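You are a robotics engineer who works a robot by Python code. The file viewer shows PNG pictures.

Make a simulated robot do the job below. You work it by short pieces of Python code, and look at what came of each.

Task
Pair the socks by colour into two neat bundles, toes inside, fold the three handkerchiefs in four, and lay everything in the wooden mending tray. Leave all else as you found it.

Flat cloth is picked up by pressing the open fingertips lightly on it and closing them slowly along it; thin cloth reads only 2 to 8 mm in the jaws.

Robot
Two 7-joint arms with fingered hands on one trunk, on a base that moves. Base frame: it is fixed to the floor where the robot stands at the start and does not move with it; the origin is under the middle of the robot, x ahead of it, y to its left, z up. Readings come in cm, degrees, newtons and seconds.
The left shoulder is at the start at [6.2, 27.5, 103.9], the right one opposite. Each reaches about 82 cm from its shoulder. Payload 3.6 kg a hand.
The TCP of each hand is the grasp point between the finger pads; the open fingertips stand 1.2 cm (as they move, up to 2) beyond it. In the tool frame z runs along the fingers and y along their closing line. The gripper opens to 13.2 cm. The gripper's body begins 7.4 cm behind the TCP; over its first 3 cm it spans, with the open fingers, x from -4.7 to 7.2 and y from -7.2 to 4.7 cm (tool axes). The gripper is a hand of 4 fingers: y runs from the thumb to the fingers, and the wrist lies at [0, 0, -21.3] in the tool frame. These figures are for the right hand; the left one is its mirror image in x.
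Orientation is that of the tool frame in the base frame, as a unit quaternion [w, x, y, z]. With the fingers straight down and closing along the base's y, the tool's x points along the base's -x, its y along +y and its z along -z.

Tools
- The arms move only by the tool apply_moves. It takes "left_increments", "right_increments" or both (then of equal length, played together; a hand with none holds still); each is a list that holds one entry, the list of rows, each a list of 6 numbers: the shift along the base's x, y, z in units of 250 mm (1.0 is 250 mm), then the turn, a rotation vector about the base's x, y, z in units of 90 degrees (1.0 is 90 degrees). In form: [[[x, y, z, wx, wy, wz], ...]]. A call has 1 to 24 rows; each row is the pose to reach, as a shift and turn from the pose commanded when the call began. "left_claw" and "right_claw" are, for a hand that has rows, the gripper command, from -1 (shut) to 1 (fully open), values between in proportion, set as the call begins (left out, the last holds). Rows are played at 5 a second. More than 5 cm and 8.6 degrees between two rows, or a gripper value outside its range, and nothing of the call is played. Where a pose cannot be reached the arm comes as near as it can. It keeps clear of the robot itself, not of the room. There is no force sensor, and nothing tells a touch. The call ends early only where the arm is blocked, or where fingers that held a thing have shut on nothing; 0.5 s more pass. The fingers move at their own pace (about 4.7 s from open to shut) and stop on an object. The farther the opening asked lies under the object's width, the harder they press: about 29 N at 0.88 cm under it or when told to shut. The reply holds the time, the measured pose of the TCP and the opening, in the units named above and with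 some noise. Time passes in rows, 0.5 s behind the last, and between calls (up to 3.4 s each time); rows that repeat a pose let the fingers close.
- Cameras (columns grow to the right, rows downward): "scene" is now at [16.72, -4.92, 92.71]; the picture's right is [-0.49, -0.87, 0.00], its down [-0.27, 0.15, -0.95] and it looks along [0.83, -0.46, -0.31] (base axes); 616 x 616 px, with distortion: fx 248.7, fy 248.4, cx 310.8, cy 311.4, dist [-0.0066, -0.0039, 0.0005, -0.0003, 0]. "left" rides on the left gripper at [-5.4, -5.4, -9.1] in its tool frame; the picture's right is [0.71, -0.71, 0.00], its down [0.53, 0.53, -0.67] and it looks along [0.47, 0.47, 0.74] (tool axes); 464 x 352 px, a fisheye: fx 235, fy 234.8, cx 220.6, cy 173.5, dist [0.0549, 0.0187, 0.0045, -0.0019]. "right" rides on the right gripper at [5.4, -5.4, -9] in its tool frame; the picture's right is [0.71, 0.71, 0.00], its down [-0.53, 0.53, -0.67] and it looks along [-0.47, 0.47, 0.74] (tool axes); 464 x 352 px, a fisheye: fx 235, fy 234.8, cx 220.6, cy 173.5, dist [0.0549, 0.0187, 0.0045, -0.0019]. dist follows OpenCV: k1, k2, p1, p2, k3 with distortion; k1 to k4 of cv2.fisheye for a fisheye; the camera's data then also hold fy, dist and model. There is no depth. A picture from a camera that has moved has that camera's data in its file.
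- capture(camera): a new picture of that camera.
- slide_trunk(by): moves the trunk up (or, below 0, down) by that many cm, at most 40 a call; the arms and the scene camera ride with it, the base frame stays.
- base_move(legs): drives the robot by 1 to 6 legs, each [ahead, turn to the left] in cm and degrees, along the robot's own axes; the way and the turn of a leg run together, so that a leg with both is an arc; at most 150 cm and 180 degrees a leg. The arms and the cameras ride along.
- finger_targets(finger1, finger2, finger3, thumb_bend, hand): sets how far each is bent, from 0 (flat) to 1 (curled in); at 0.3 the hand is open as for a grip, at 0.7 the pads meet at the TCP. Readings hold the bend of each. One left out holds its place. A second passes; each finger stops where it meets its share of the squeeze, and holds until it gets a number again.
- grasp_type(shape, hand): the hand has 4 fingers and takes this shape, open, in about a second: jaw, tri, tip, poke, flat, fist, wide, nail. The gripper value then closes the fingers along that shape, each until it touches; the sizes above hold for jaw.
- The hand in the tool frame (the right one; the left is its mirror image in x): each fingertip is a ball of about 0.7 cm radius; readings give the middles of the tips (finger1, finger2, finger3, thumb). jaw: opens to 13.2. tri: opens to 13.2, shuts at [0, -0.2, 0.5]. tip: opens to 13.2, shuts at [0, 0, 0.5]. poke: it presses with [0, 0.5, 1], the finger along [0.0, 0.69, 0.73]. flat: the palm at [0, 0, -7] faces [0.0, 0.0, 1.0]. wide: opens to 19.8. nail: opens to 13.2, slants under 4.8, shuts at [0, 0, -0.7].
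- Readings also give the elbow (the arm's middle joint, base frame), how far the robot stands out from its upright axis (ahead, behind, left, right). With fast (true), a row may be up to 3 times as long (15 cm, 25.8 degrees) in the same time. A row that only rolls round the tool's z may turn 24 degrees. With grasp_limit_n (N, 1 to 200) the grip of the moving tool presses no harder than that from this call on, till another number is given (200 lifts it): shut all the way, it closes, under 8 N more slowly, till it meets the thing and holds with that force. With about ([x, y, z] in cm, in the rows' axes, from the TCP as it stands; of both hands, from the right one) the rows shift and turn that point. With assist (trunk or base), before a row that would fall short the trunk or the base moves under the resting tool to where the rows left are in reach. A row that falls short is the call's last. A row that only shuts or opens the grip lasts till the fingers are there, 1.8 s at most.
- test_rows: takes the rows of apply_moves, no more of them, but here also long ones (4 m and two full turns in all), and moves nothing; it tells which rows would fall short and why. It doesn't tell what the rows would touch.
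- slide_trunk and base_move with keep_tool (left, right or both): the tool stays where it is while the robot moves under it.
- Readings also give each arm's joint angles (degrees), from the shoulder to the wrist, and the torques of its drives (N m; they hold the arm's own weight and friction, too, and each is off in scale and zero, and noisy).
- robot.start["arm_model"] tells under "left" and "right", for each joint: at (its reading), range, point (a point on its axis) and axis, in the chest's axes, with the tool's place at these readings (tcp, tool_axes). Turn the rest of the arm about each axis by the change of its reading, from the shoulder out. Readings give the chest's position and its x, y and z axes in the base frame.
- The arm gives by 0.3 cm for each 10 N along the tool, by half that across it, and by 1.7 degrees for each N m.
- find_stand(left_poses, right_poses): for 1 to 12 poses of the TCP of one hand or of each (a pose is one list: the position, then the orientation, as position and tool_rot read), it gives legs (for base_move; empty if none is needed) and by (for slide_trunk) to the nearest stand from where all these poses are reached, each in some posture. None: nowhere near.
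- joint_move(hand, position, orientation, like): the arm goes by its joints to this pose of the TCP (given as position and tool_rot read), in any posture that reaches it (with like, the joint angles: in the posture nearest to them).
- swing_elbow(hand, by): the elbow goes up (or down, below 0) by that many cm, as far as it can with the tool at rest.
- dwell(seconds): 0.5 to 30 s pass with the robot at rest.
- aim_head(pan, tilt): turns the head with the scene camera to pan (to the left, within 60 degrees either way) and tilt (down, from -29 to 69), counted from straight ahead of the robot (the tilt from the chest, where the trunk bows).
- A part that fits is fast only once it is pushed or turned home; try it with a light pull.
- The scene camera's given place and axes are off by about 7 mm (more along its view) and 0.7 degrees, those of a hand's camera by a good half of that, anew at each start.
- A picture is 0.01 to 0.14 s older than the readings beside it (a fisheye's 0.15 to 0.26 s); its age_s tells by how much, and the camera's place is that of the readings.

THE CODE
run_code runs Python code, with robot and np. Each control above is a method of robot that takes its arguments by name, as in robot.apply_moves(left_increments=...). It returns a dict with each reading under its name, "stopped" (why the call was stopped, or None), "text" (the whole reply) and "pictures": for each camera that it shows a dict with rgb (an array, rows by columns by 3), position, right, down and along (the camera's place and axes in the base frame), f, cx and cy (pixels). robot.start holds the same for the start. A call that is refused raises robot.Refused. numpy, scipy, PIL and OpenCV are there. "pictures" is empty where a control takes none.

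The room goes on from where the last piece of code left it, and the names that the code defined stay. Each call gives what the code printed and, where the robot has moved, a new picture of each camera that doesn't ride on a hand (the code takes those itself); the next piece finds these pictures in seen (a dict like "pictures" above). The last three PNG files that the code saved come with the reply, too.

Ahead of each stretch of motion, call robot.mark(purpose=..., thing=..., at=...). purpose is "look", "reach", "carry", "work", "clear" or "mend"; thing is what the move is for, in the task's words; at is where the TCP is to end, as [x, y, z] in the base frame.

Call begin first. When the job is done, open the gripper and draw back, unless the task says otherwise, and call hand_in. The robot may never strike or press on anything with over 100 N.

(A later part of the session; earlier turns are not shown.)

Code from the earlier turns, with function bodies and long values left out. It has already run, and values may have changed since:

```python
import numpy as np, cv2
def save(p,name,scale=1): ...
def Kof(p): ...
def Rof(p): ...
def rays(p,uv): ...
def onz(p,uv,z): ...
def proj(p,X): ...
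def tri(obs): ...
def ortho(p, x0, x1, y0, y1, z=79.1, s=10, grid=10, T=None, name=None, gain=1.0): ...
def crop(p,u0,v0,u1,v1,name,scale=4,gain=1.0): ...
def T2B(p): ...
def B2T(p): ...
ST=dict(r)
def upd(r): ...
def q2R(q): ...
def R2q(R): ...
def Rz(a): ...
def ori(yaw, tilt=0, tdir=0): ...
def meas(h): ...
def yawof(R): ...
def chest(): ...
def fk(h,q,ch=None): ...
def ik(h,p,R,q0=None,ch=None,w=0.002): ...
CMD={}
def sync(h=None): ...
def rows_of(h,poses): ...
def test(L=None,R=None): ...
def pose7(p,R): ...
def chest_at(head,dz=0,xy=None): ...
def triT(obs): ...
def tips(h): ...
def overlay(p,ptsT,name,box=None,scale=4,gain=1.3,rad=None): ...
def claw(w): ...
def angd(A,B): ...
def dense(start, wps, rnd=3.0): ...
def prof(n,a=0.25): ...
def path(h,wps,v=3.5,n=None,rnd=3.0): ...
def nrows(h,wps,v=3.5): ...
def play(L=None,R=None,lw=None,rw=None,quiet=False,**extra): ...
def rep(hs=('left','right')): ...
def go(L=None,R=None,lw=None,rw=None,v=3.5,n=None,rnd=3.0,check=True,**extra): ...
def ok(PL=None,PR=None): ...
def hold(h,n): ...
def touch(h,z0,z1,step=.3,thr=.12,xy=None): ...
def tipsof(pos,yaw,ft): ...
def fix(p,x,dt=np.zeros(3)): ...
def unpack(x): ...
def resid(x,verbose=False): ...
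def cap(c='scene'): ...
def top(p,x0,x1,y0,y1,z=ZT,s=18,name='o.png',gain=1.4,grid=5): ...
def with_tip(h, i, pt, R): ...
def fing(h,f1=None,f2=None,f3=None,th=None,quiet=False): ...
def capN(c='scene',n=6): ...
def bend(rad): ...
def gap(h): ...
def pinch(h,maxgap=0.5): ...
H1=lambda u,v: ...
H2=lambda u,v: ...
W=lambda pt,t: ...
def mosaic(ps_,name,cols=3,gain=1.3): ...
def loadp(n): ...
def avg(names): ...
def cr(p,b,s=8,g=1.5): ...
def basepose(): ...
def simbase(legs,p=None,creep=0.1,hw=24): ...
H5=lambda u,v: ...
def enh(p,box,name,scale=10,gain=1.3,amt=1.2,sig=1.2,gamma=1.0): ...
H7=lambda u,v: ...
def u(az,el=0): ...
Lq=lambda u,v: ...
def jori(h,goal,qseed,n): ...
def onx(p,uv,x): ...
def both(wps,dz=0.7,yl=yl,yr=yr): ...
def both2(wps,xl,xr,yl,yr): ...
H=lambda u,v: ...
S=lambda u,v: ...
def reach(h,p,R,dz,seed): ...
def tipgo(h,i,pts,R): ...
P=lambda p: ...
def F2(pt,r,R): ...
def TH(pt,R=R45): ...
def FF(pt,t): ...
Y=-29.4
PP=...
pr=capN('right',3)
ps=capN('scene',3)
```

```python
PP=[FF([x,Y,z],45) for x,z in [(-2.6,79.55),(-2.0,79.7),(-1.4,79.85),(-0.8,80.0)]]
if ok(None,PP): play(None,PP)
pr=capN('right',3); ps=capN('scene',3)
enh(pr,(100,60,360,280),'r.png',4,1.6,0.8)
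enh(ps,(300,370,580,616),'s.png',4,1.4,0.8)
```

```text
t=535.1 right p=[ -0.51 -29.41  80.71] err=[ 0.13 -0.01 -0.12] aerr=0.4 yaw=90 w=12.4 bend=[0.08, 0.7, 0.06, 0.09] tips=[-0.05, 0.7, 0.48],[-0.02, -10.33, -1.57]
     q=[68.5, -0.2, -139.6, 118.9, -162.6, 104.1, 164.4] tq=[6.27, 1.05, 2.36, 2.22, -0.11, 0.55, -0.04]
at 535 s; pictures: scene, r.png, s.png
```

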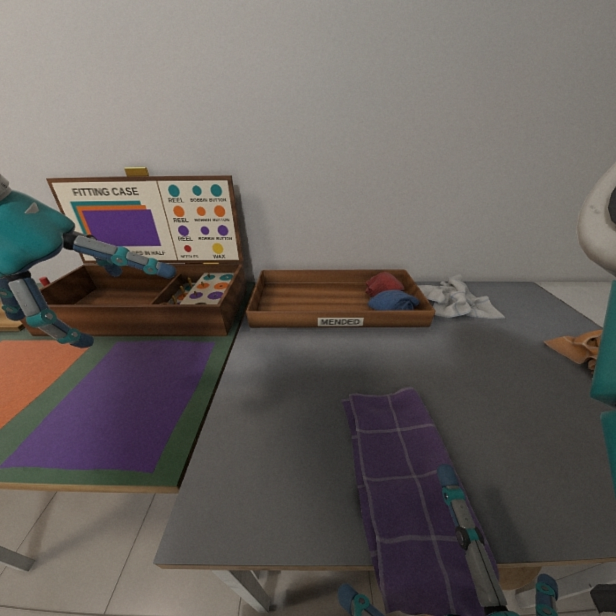

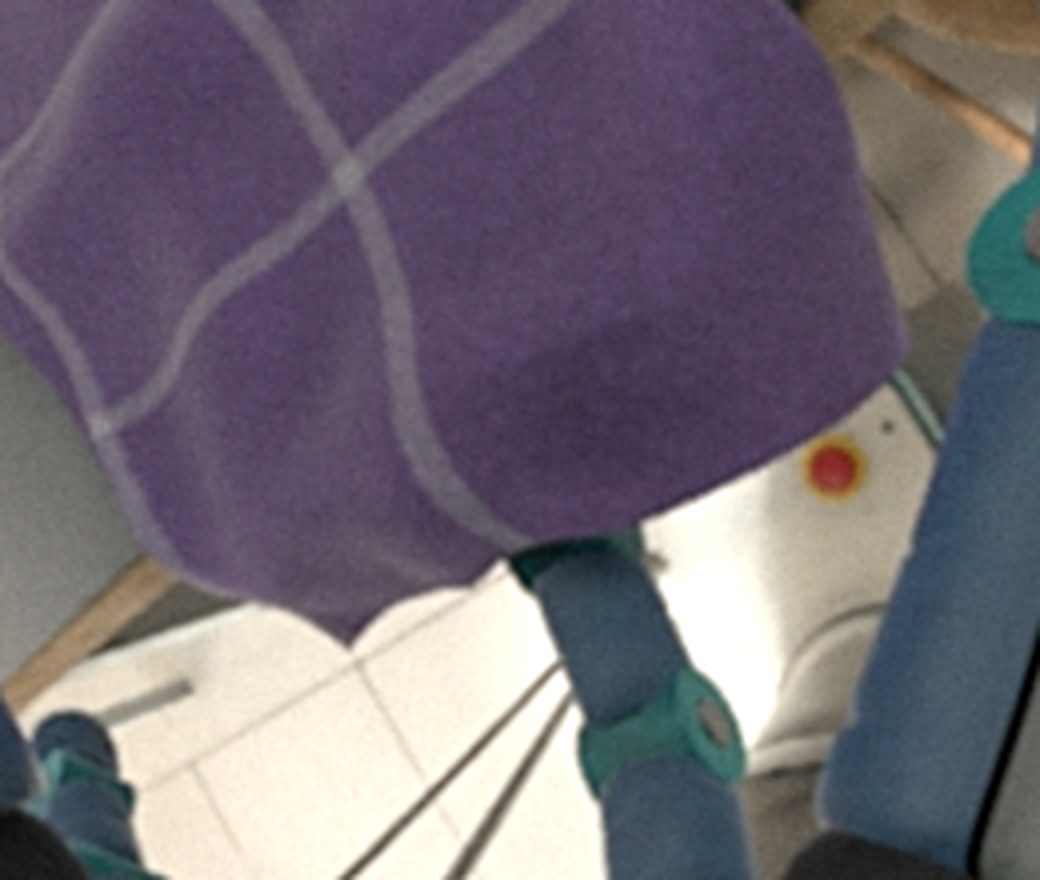

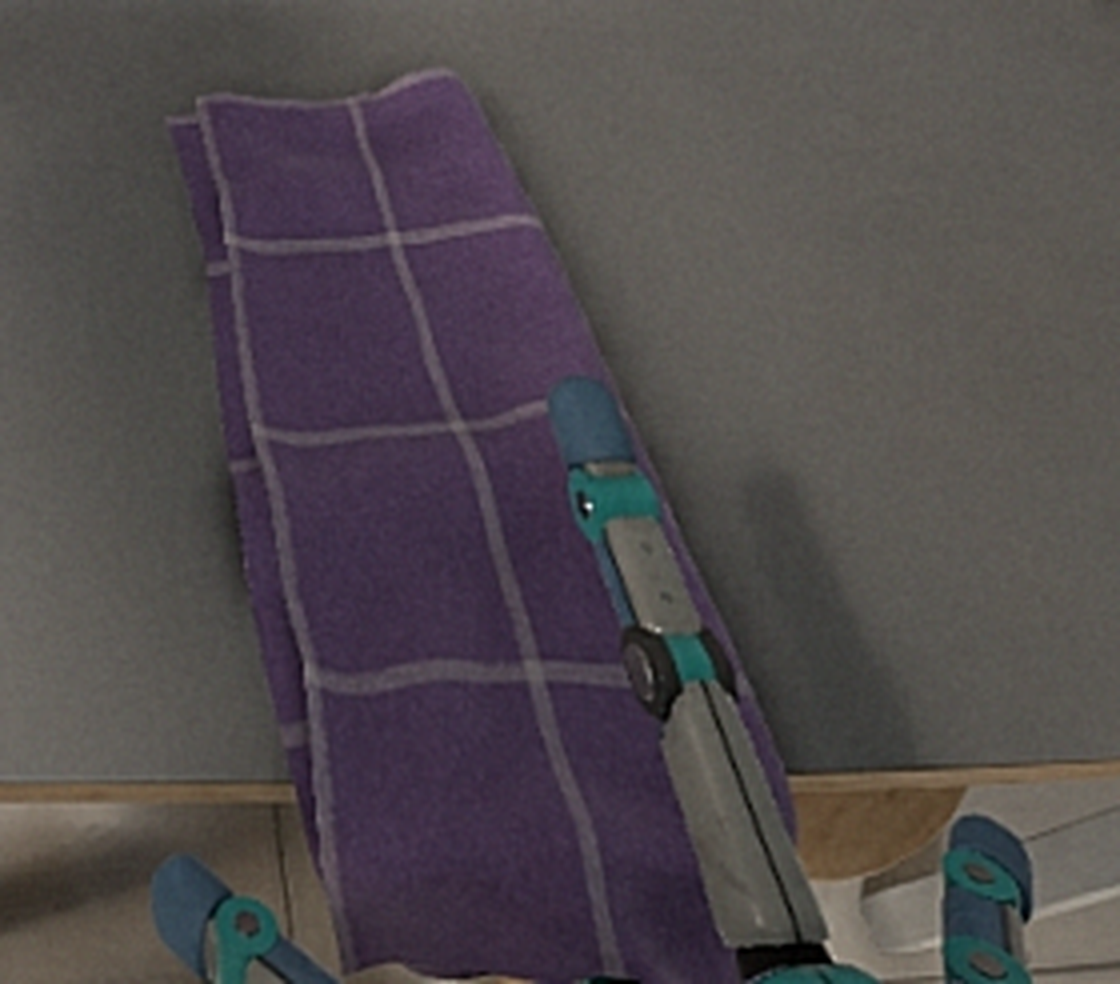

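```python
robot.mark(purpose='reach',thing='lilac handkerchief',at=list(T2B(CMD['right'][0])))
fing('right',th=0.78)
for i in range(6):
    r=upd(robot.dwell(seconds=1.0)); t_=ST['right_fingertips']; print(ST['right_bend'],t_[1],t_[3])
    if t_[1][1]-t_[3][1]<1.6: break
pr=capN('right',3); ps=capN('scene',3)
enh(pr,(100,60,360,280),'r.png',4,1.6,0.8)
enh(ps,(300,370,580,616),'s.png',4,1.4,0.8)
```

```text
right [0.08, 0.7, 0.06, 0.32] [[9.32, 0.01, -0.62], [-0.05, 0.7, 0.48], [-9.52, 0.01, -0.89], [0.03, -7.1, 0.63]]
[0.07, 0.7, 0.06, 0.6] [-0.05, 0.7, 0.48] [-0.04, -3.43, 1.05]
[0.07, 0.7, 0.06, 0.68] [-0.05, 0.7, 0.48] [0.0, -0.78, 0.33]
at 539 s; pictures: scene, r.png, s.png
```

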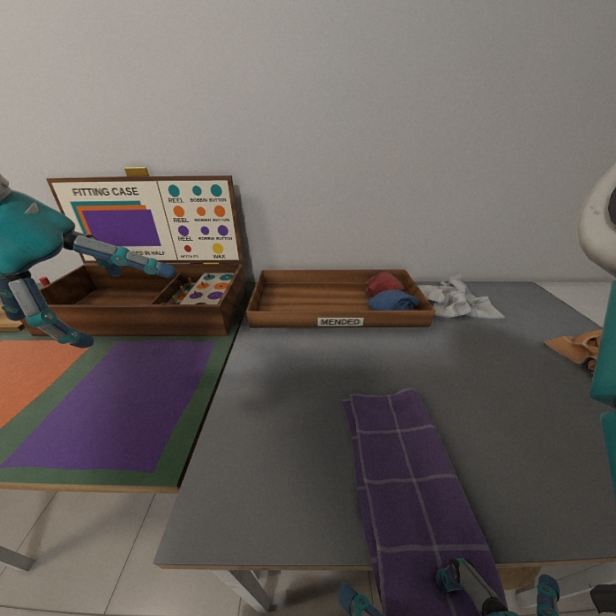

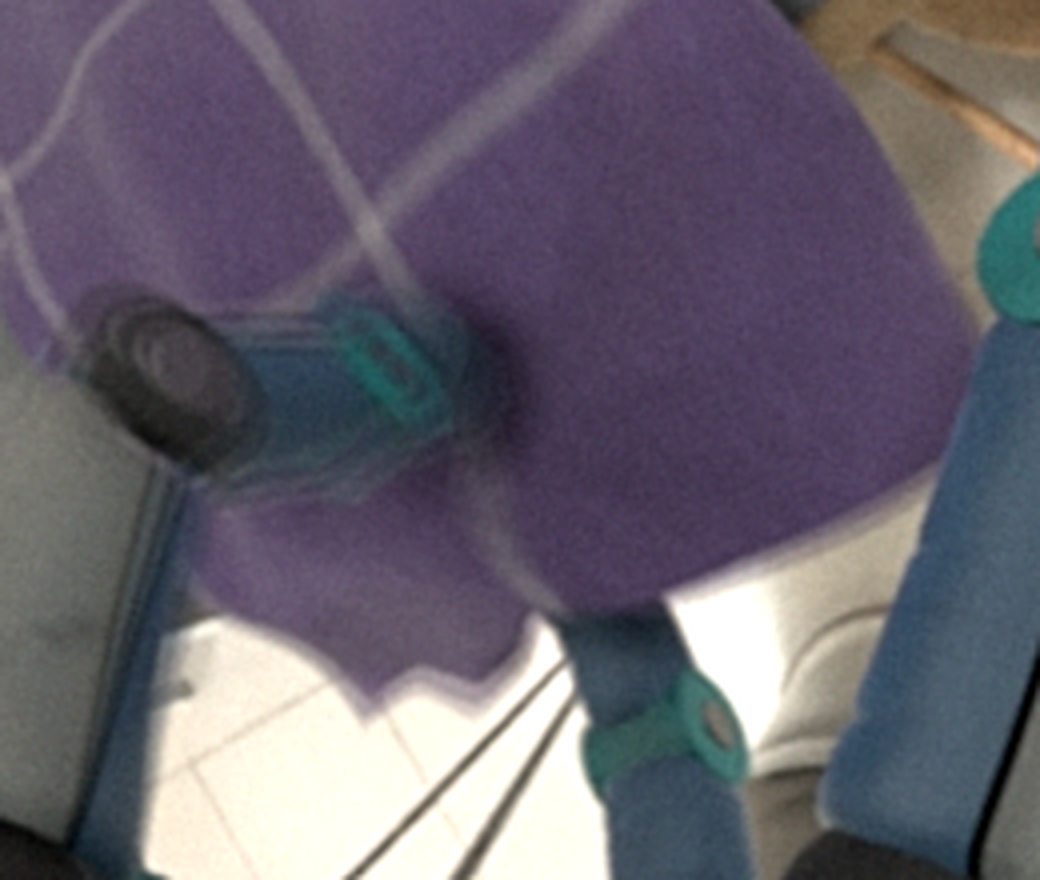

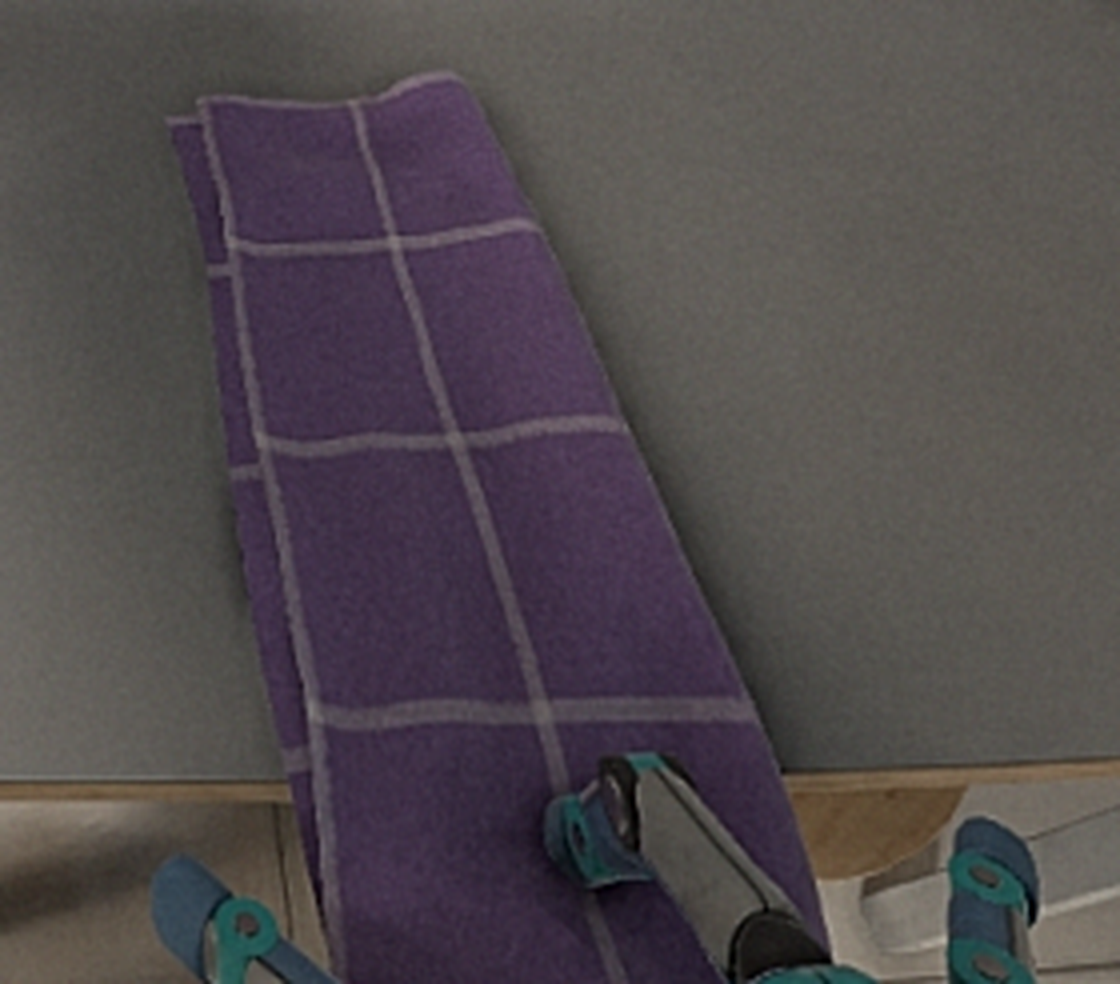

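```python
print(ST['right_fingertips'])
robot.mark(purpose='carry',thing='lilac handkerchief',at=list(T2B([22,-26,106])))
go(R=[([0.5,-29.4,84],ori(90,40,0)),([6,-29,92],ori(90,28,0))],v=2.5)
ps=capN('scene',3); pl=capN('left',3); pr=capN('right',3)
enh(ps,(300,330,580,616),'s.png',3,1.4,0.8)
enh(pl,(0,0,464,352),'l.png',2,1.4,0.8)
enh(pr,(0,0,464,352),'r.png',2,1.4,0.8)
```

```text
[[9.49, 0.03, -0.69], [-0.05, 0.7, 0.48], [-9.52, 0.01, -0.89], [0.0, -0.78, 0.33]]
t=540.9 right p=[  6.18 -29.    91.91] err=[ 0.18  0.   -0.09] aerr=0.3 yaw=90 w=7.92 bend=[0.07, 0.66, 0.06, 0.75] tips=[0.06, 1.25, 0.7],[-0.01, 0.1, 0.11]
     q=[90.5, 24.4, -119.4, 135.5, -144.1, 79.9, 145.3] tq=[8.62, 3.04, 3.2, 1.52, -0.08, 0.4, 0.04]
at 542 s; pictures: scene, s.png, l.png, r.png
```

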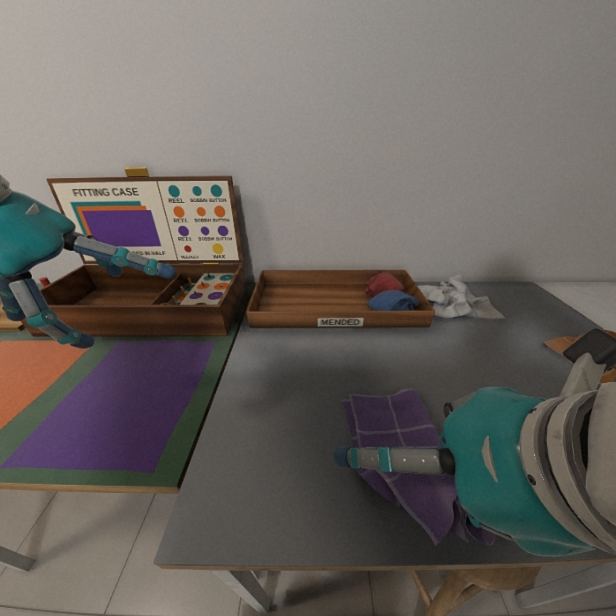

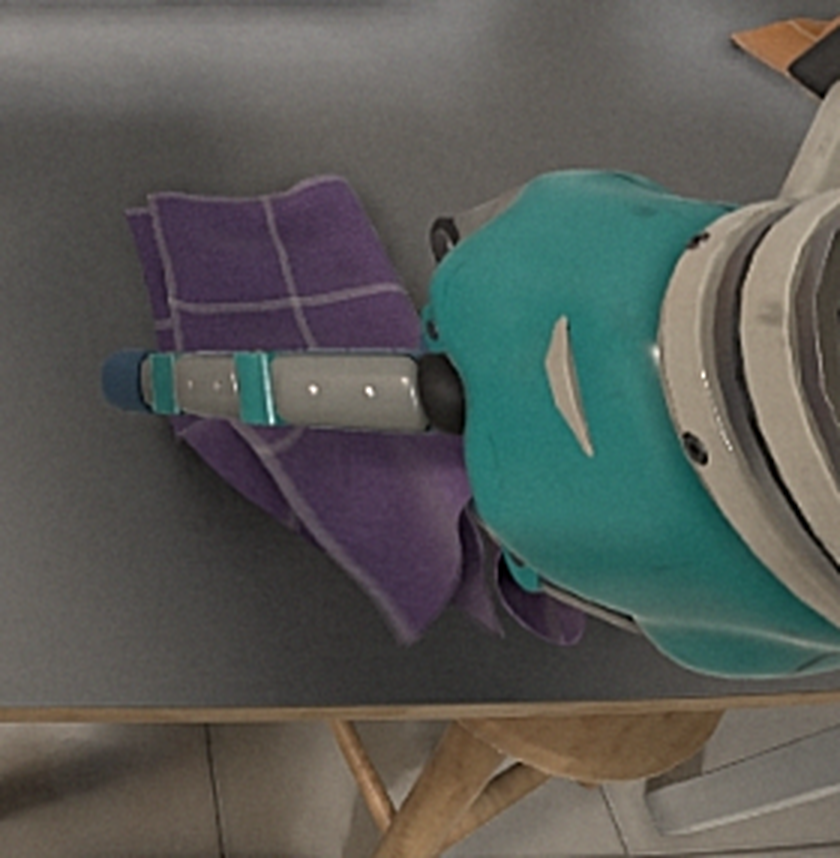

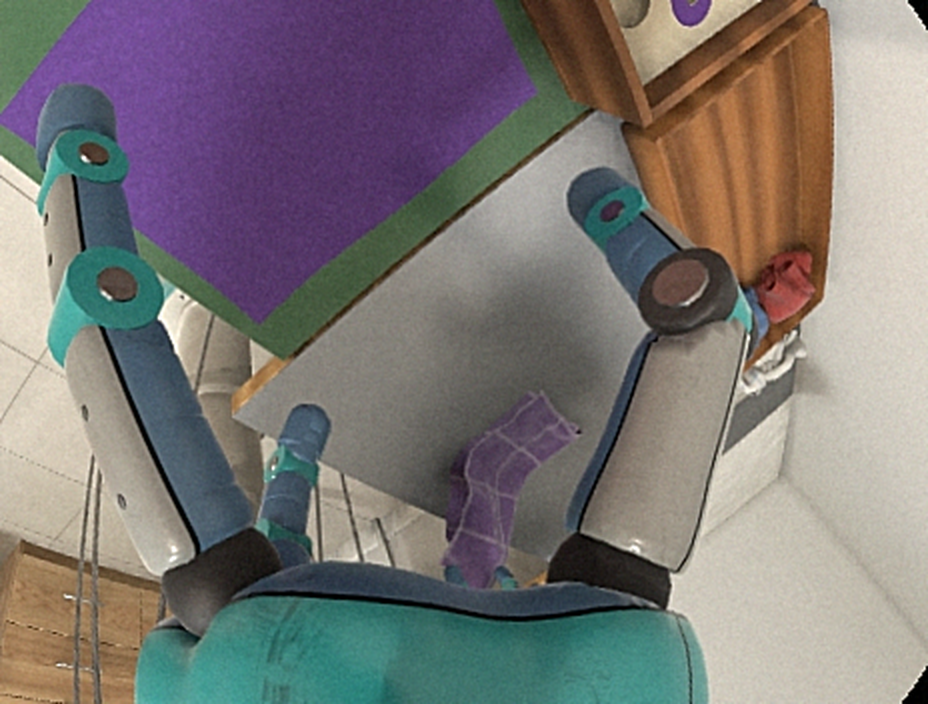

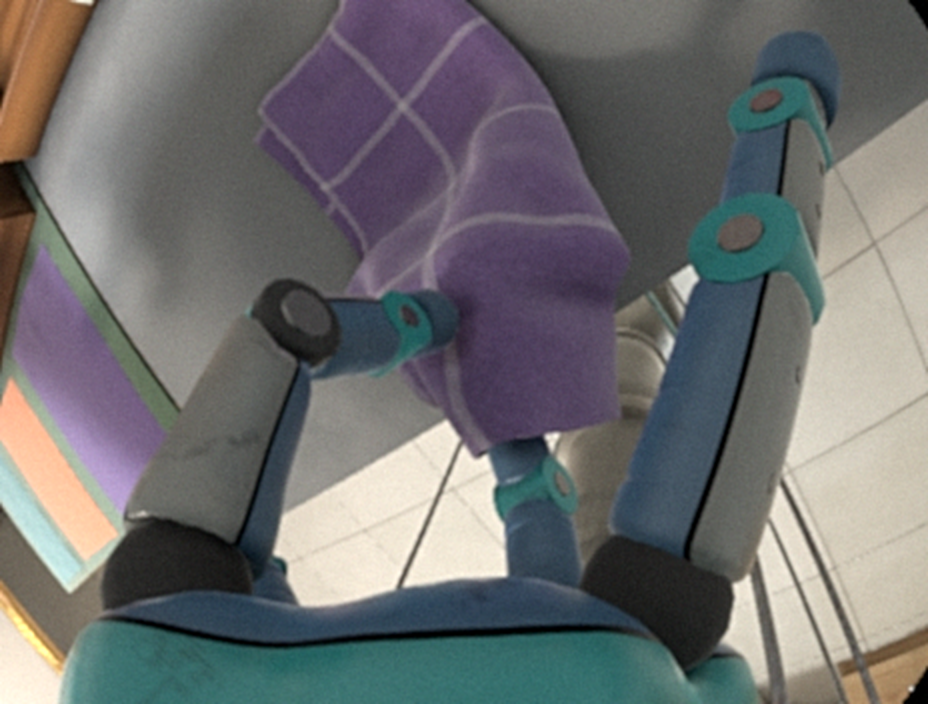

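```python
robot.mark(purpose='carry',thing='lilac handkerchief',at=list(T2B([30,-24.5,109])))
go(R=[([16,-28,103],ori(90,12,0)),([30,-24.5,109],ori(90,10,0))],v=3.0)
r=upd(robot.slide_trunk(by=-14,keep_tool='both')); print(r['stopped'],r['text'][:120]); sync()
print(CMD['left'][0],CMD['right'][0],ST['right_fingertips'],ST['chest position'],ST['chest axes'])
ps=capN('scene',3); pl=capN('left',3); pr=capN('right',3)
enh(ps,(220,60,520,400),'s.png',3,1.4,0.8)
enh(pl,(0,0,464,352),'l.png',2,1.4,0.8)
enh(pr,(0,0,464,352),'r.png',2,1.4,0.8)
```

```text
t=544.9 right p=[ 30.12 -24.51 108.89] err=[ 0.12 -0.01 -0.11] aerr=0.3 yaw=90 w=7.92 bend=[0.07, 0.66, 0.06, 0.75] tips=[0.06, 1.25, 0.7],[-0.03, 0.11, 0.01]
     q=[106.5, 32.5, -101.5, 79.5, -74.3, 66.1, 64.1] tq=[12.21, 4.52, 4.59, -1.71, -0.09, -0.2, 0.04]
None t: 547.6
left_position: [67.04, 11.09, 99.03]
left_tool_rot: [0.009, -0.667, 0.725, -0.172]
left_width: 10.16
left_shape
[20.2   9.08 99.03] [ 30.14 -24.5  109.  ] [[9.49, 0.03, -0.69], [0.06, 1.25, 0.7], [-9.52, 0.01, -0.89], [-0.03, 0.11, 0.01]] [19.03, -3.46, 112.56] [[0.9675, -0.2499, -0.0378], [0.2501, 0.9682, 0.0], [0.0366, -0.0094, 0.9993]]
at 548 s; pictures: scene, s.png, l.png, r.png
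```

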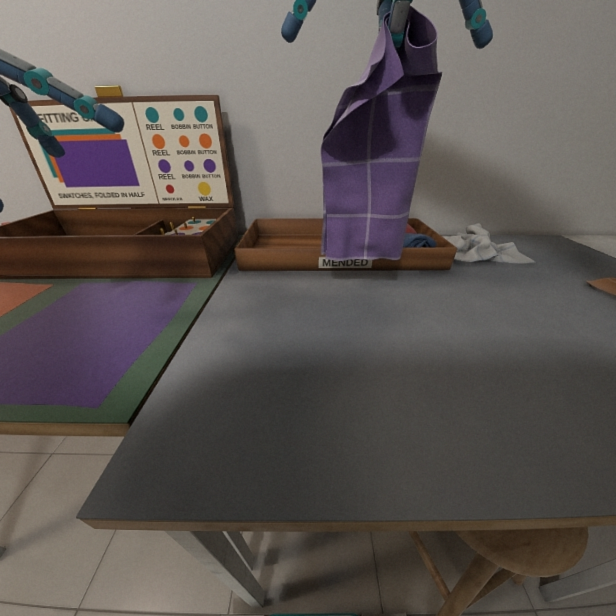

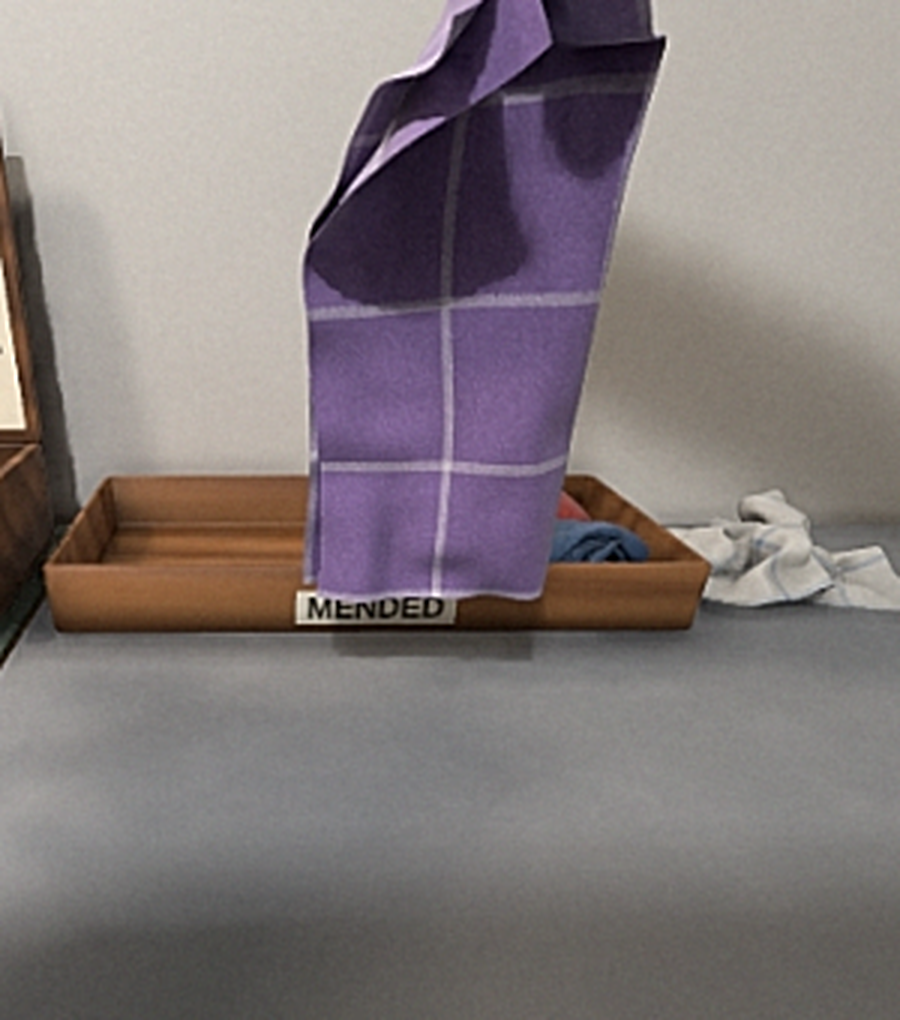

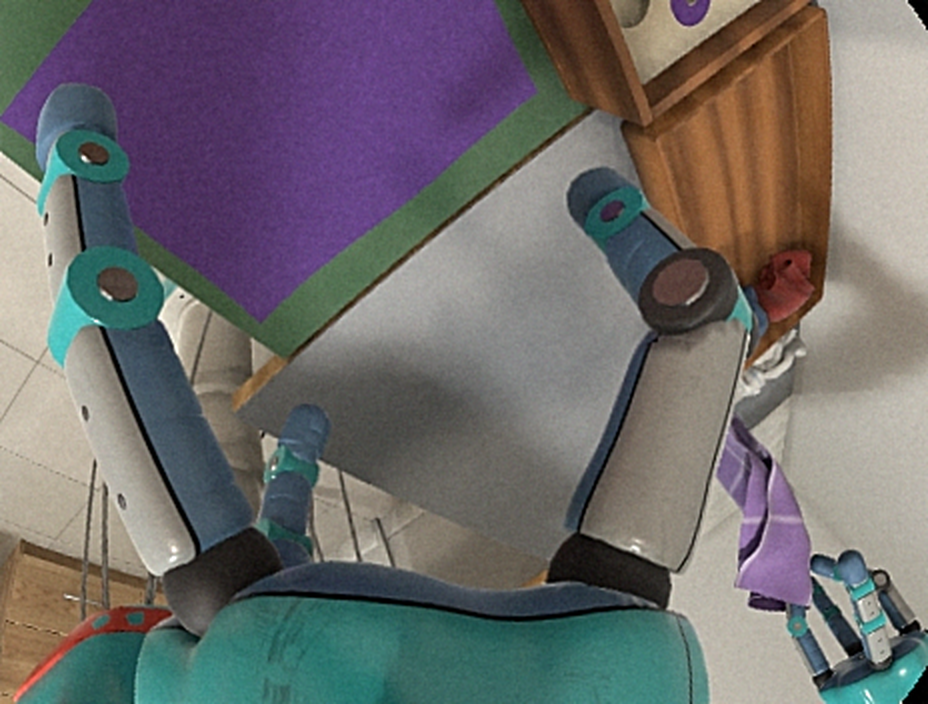

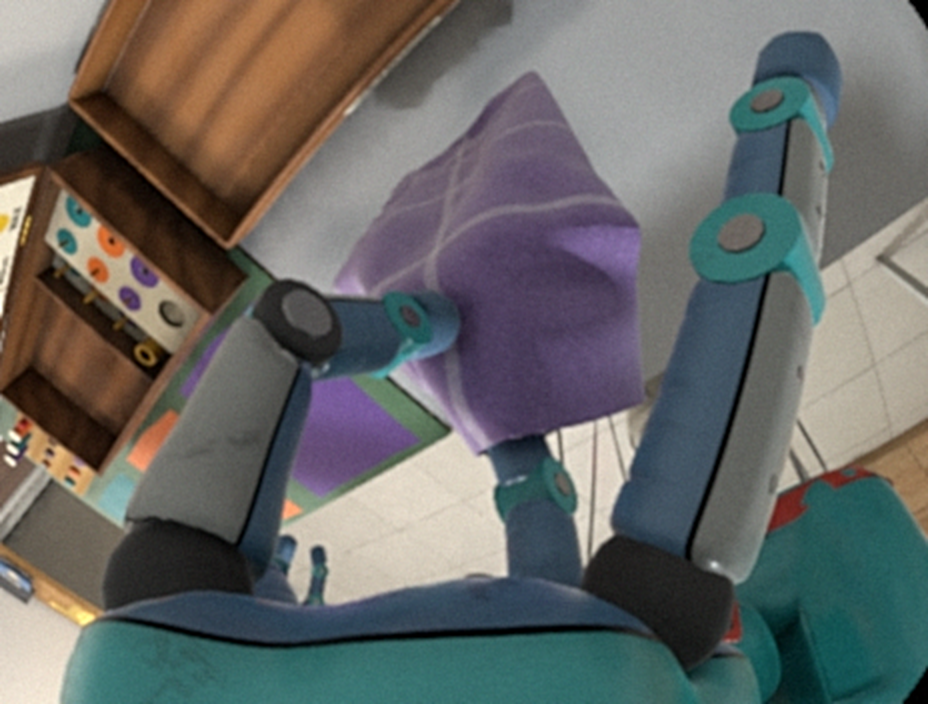

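```python
ps=capN('scene',6); pl=capN('left',6)
enh(ps,(300,0,480,200),'s.png',5,1.5,0.8)
enh(pl,(335,190,464,340),'l.png',7,1.4,0.8)
print(np.round(B2T(ps['position']),1),np.round(B2T(pl['position']),1))
```

```text
[ -5.  -16.8 101.1] [ 22.5  17.4 108.2]
at 548 s; pictures: s.png, l.png
```

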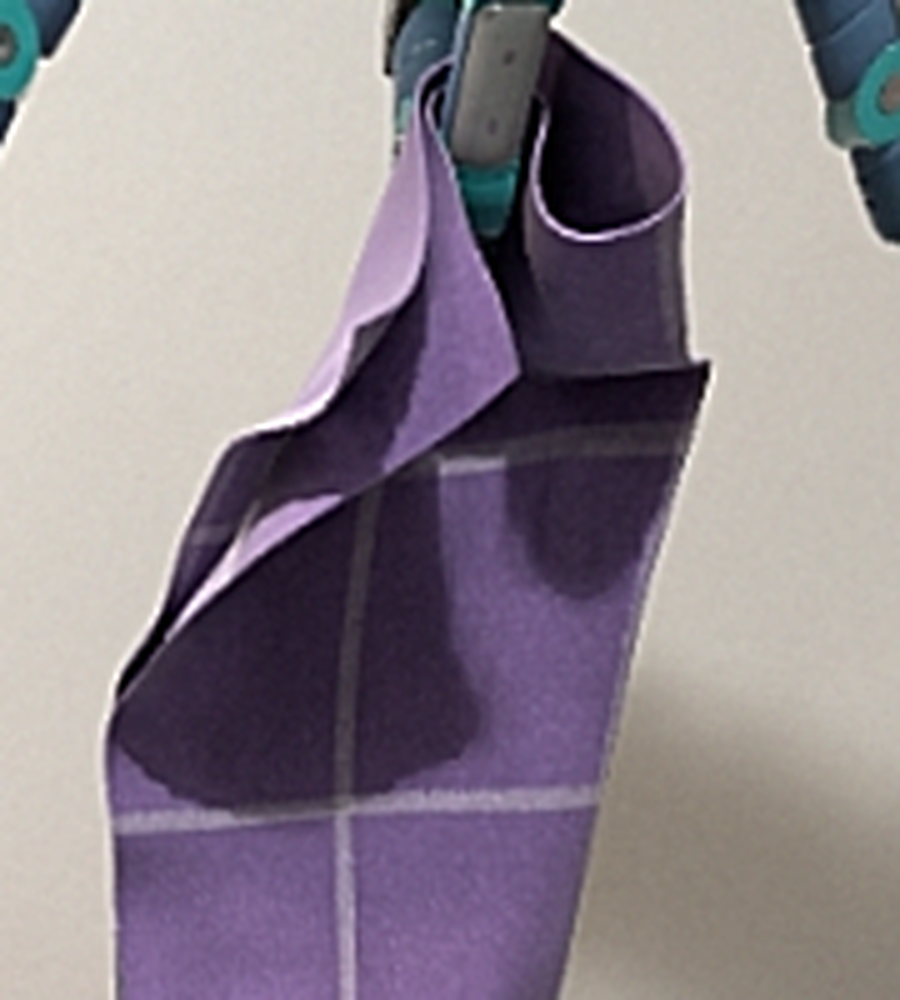

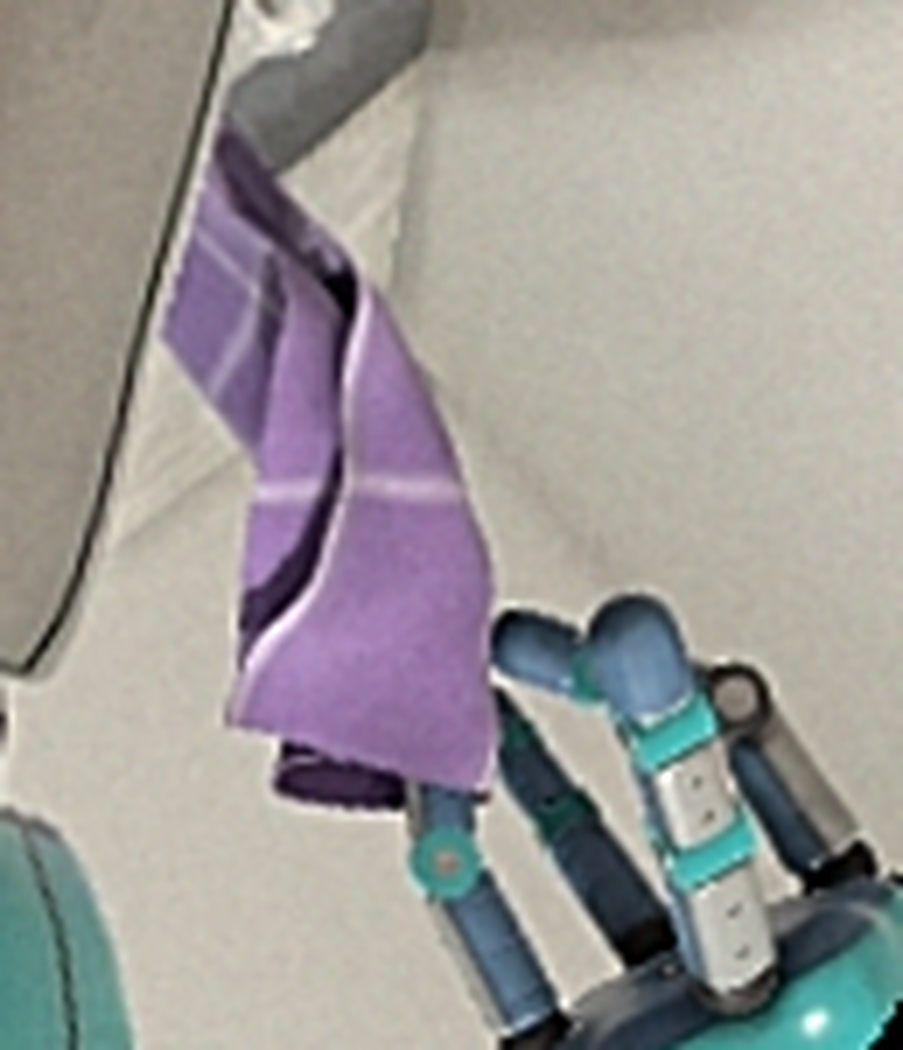

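```python
robot.mark(purpose='carry',thing='lilac handkerchief',at=list(T2B([30,-24,108])))
fing('right',f1=0.52,f3=0.52)
PP=[(np.array([30.1,-24.5+0.5*s,109]),ori(90+180*s,10,0)) for s in prof(24)]
print(max(np.diff(np.r_[0,prof(24)]))*180)
if ok(None,PP): play(None,PP)
print(ST['right_fingertips'])
ps=capN('scene',3); pl=capN('left',3); pr=capN('right',3)
enh(ps,(280,0,500,280),'s.png',4,1.5,0.8)
enh(pl,(335,190,464,340),'l.png',7,1.4,0.8)
enh(pr,(0,0,464,352),'r.png',2,1.4,0.8)
```

```text
right [0.33, 0.66, 0.33, 0.75] [[6.53, -0.02, 0.86], [0.06, 1.25, 0.7], [-6.74, -0.01, 0.71], [-0.03, 0.11, 0.01]]
9.230769230769237
NOT PLAYED: ['right hand would fall short: row 24 (row 24: joint 3, 7 at its end (1 is at the shoulder); short by 0.1 cm and 37.0 degrees; another posture of the arm reaches the last pose; with assist the robot looks for a place from which the rows are in reach)']
[[6.53, -0.02, 0.86], [0.06, 1.25, 0.7], [-6.74, -0.01, 0.71], [-0.03, 0.11, 0.01]]
at 550 s; pictures: scene, s.png, l.png, r.png
```

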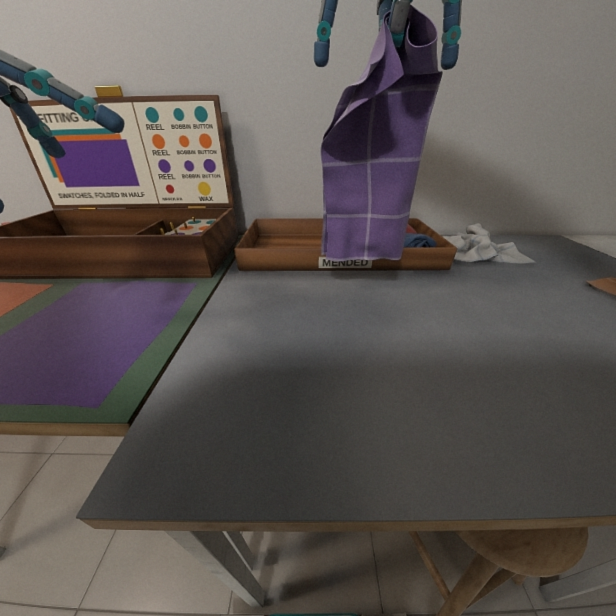

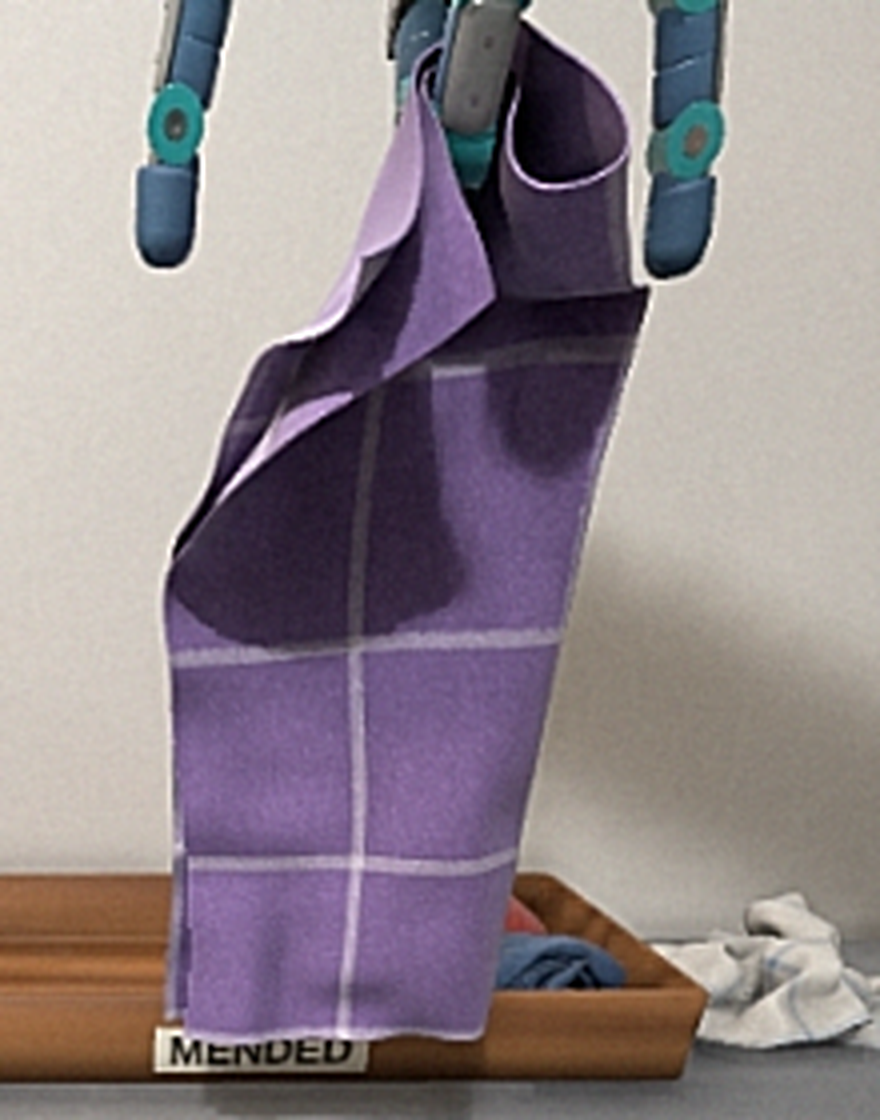

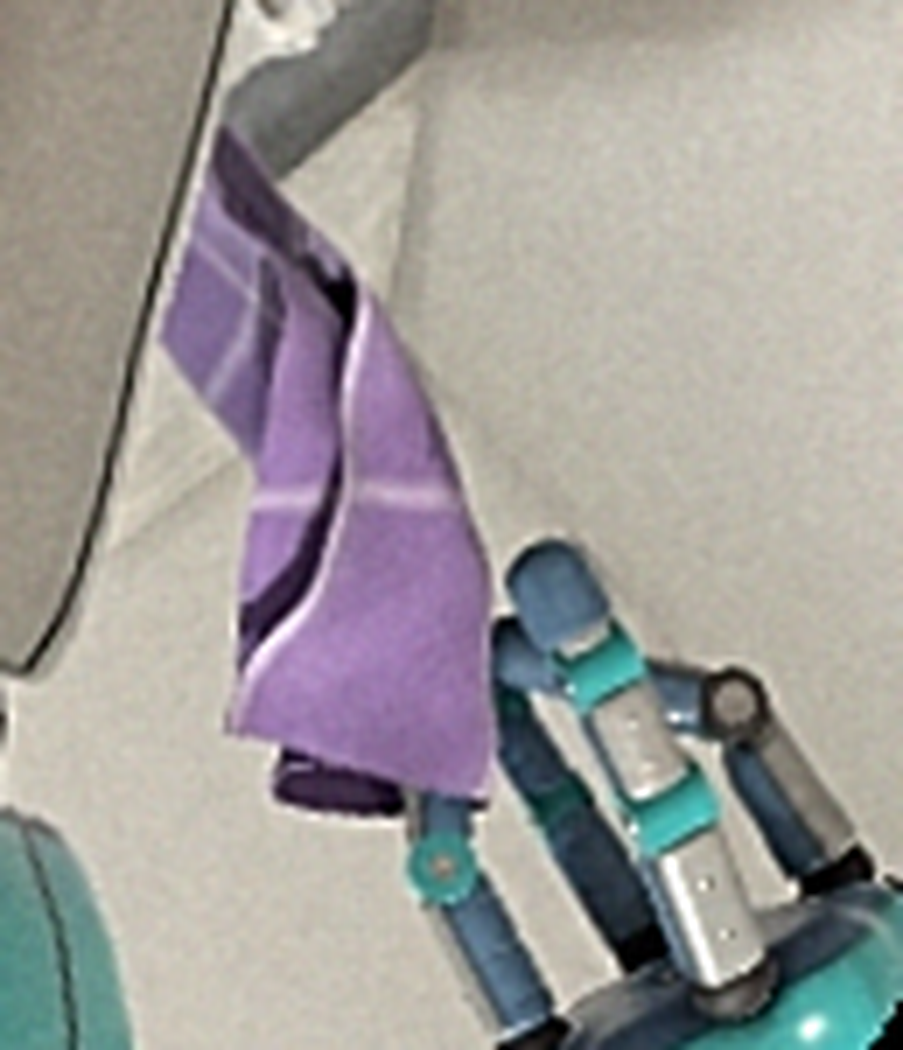

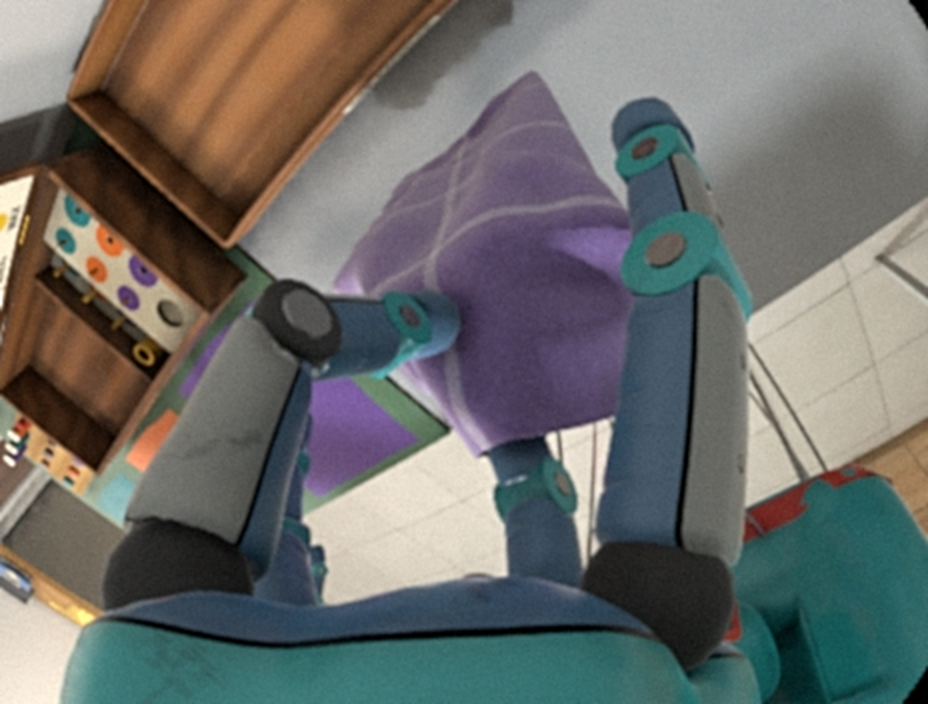

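```python
q=np.array(ST['right_joint angles'],float)
for p,yaw,t in [([30,-24,109],135,10),([30,-24,109],180,10),([31,-24,109],225,15),([32,-24,109],270,25),([34,-24,109],270,50),([36,-24,108],270,75),([38,-24,108],270,90),([44,-24,106],270,60),([44,-24,103],270,50),([50,-24,97],270,55),([54,-24,93],270,58),([50,-24,88],270,48),([47,-24,84.5],270,38)]:
    q,e,a=ik('right',np.array(p,float),ori(yaw,t,0),q0=q); print(p,yaw,t,np.round(q),round(e,1),round(a,1))
print('hem',triT([(pl,(335+230/7,190+125/7)),(ps,(326.5,258))]))
for n,uv in dict(l=(326.5,258),r=(401,259.5)).items(): print(n,np.round(B2T(onx(ps,uv,0)),1) if False else '', )
```

```text
[30, -24, 109] 135 10 [117.  36. -91.  74. -69.  83.  14.] 0.0 0.0
[30, -24, 109] 180 10 [114.  36. -88.  74. -72.  85. -30.] 0.0 0.0
[31, -24, 109] 225 15 [113.  37. -86.  76. -78.  83. -72.] 0.0 0.0
[32, -24, 109] 270 25 [ 114.   39.  -87.   85.  -87.   78. -110.] 0.0 0.0
[34, -24, 109] 270 50 [ 112.   42.  -90.  102. -119.   73.  -88.] 0.0 0.0
[36, -24, 108] 270 75 [ 106.   39.  -97.  109. -155.   81.  -69.] 0.0 0.0
[38, -24, 108] 270 90 [ 119.   27. -123.  104. -162.   81.  -41.] 0.0 0.0
[44, -24, 106] 270 60 [ 117.   31. -113.   83. -126.   51.  -78.] 0.0 0.0
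[44, -24, 103] 270 50 [ 114.   30. -111.   77. -112.   49.  -92.] 0.0 0.0
[50, -24, 97] 270 55 [ 104.   20. -113.   57. -120.   41.  -92.] 0.0 0.0
[54, -24, 93] 270 58 [  95.   10. -113.   33. -117.   33. -102.] 0.0 0.0
[50, -24, 88] 270 48 [  94.   13. -112.   43. -112.   38. -104.] 0.0 0.0
[47, -24, 84.5] 270 38 [  92.   14. -107.   43. -103.   42. -114.] 0.0 0.0
hem (array([ 30.36, -20.13,  91.16]), array([4.65, 4.65]))
l 
r 
at 550 s; pictures: none, as the robot has not moved
```

```python
def smooth(keys,n):
    # keys: rows of numbers; returns n rows along a smooth curve with eased ends
    from scipy.interpolate import PchipInterpolator
    K=np.array(keys,float); s=K[:,0]; f=PchipInterpolator(s,K[:,1:])
    return f(s[0]+(s[-1]-s[0])*np.array(prof(n)))
K=smooth([[0,30.1,-24.5,109,90,10],[90,30.5,-24.2,109,180,12],[170,31.5,-24,109,258,28],[200,32.5,-24,108.5,270,50],[232,34,-24,108,270,80]],36)
PP=[(k[:3],ori(k[3],k[4],0)) for k in K]
if ok(None,PP[:18]):
    play(None,PP[:18],quiet=True)
    if ok(None,PP[18:]): play(None,PP[18:])
print(ST['right_fingertips'])
robot.dwell(seconds=0.5)
ps=capN('scene',3); pl=capN('left',3); pr=capN('right',3)
enh(ps,(260,0,520,280),'s.png',4,1.5,0.8)
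enh(pl,(305,170,464,340),'l.png',6,1.4,0.8)
enh(pr,(0,0,464,352),'r.png',2,1.4,0.8)
```

```text
t=558.7 right p=[ 33.88 -23.95 107.87] err=[-0.12  0.05 -0.13] aerr=0.3 yaw=-90 w=3.52 bend=[0.44, 0.66, 0.44, 0.79] tips=[0.06, 1.25, 0.7],[0.01, 0.25, -0.12]
     q=[110.4, 37.2, -103.7, 113.8, -158.2, 85.7, -59.8] tq=[10.51, 3.75, 4.72, -1.48, -0.41, 0.5, 0.03]
[[4.88, 0.06, 1.01], [0.06, 1.25, 0.7], [-4.95, -0.04, 1.01], [0.01, 0.25, -0.12]]
at 560 s; pictures: scene, s.png, l.png, r.png
```

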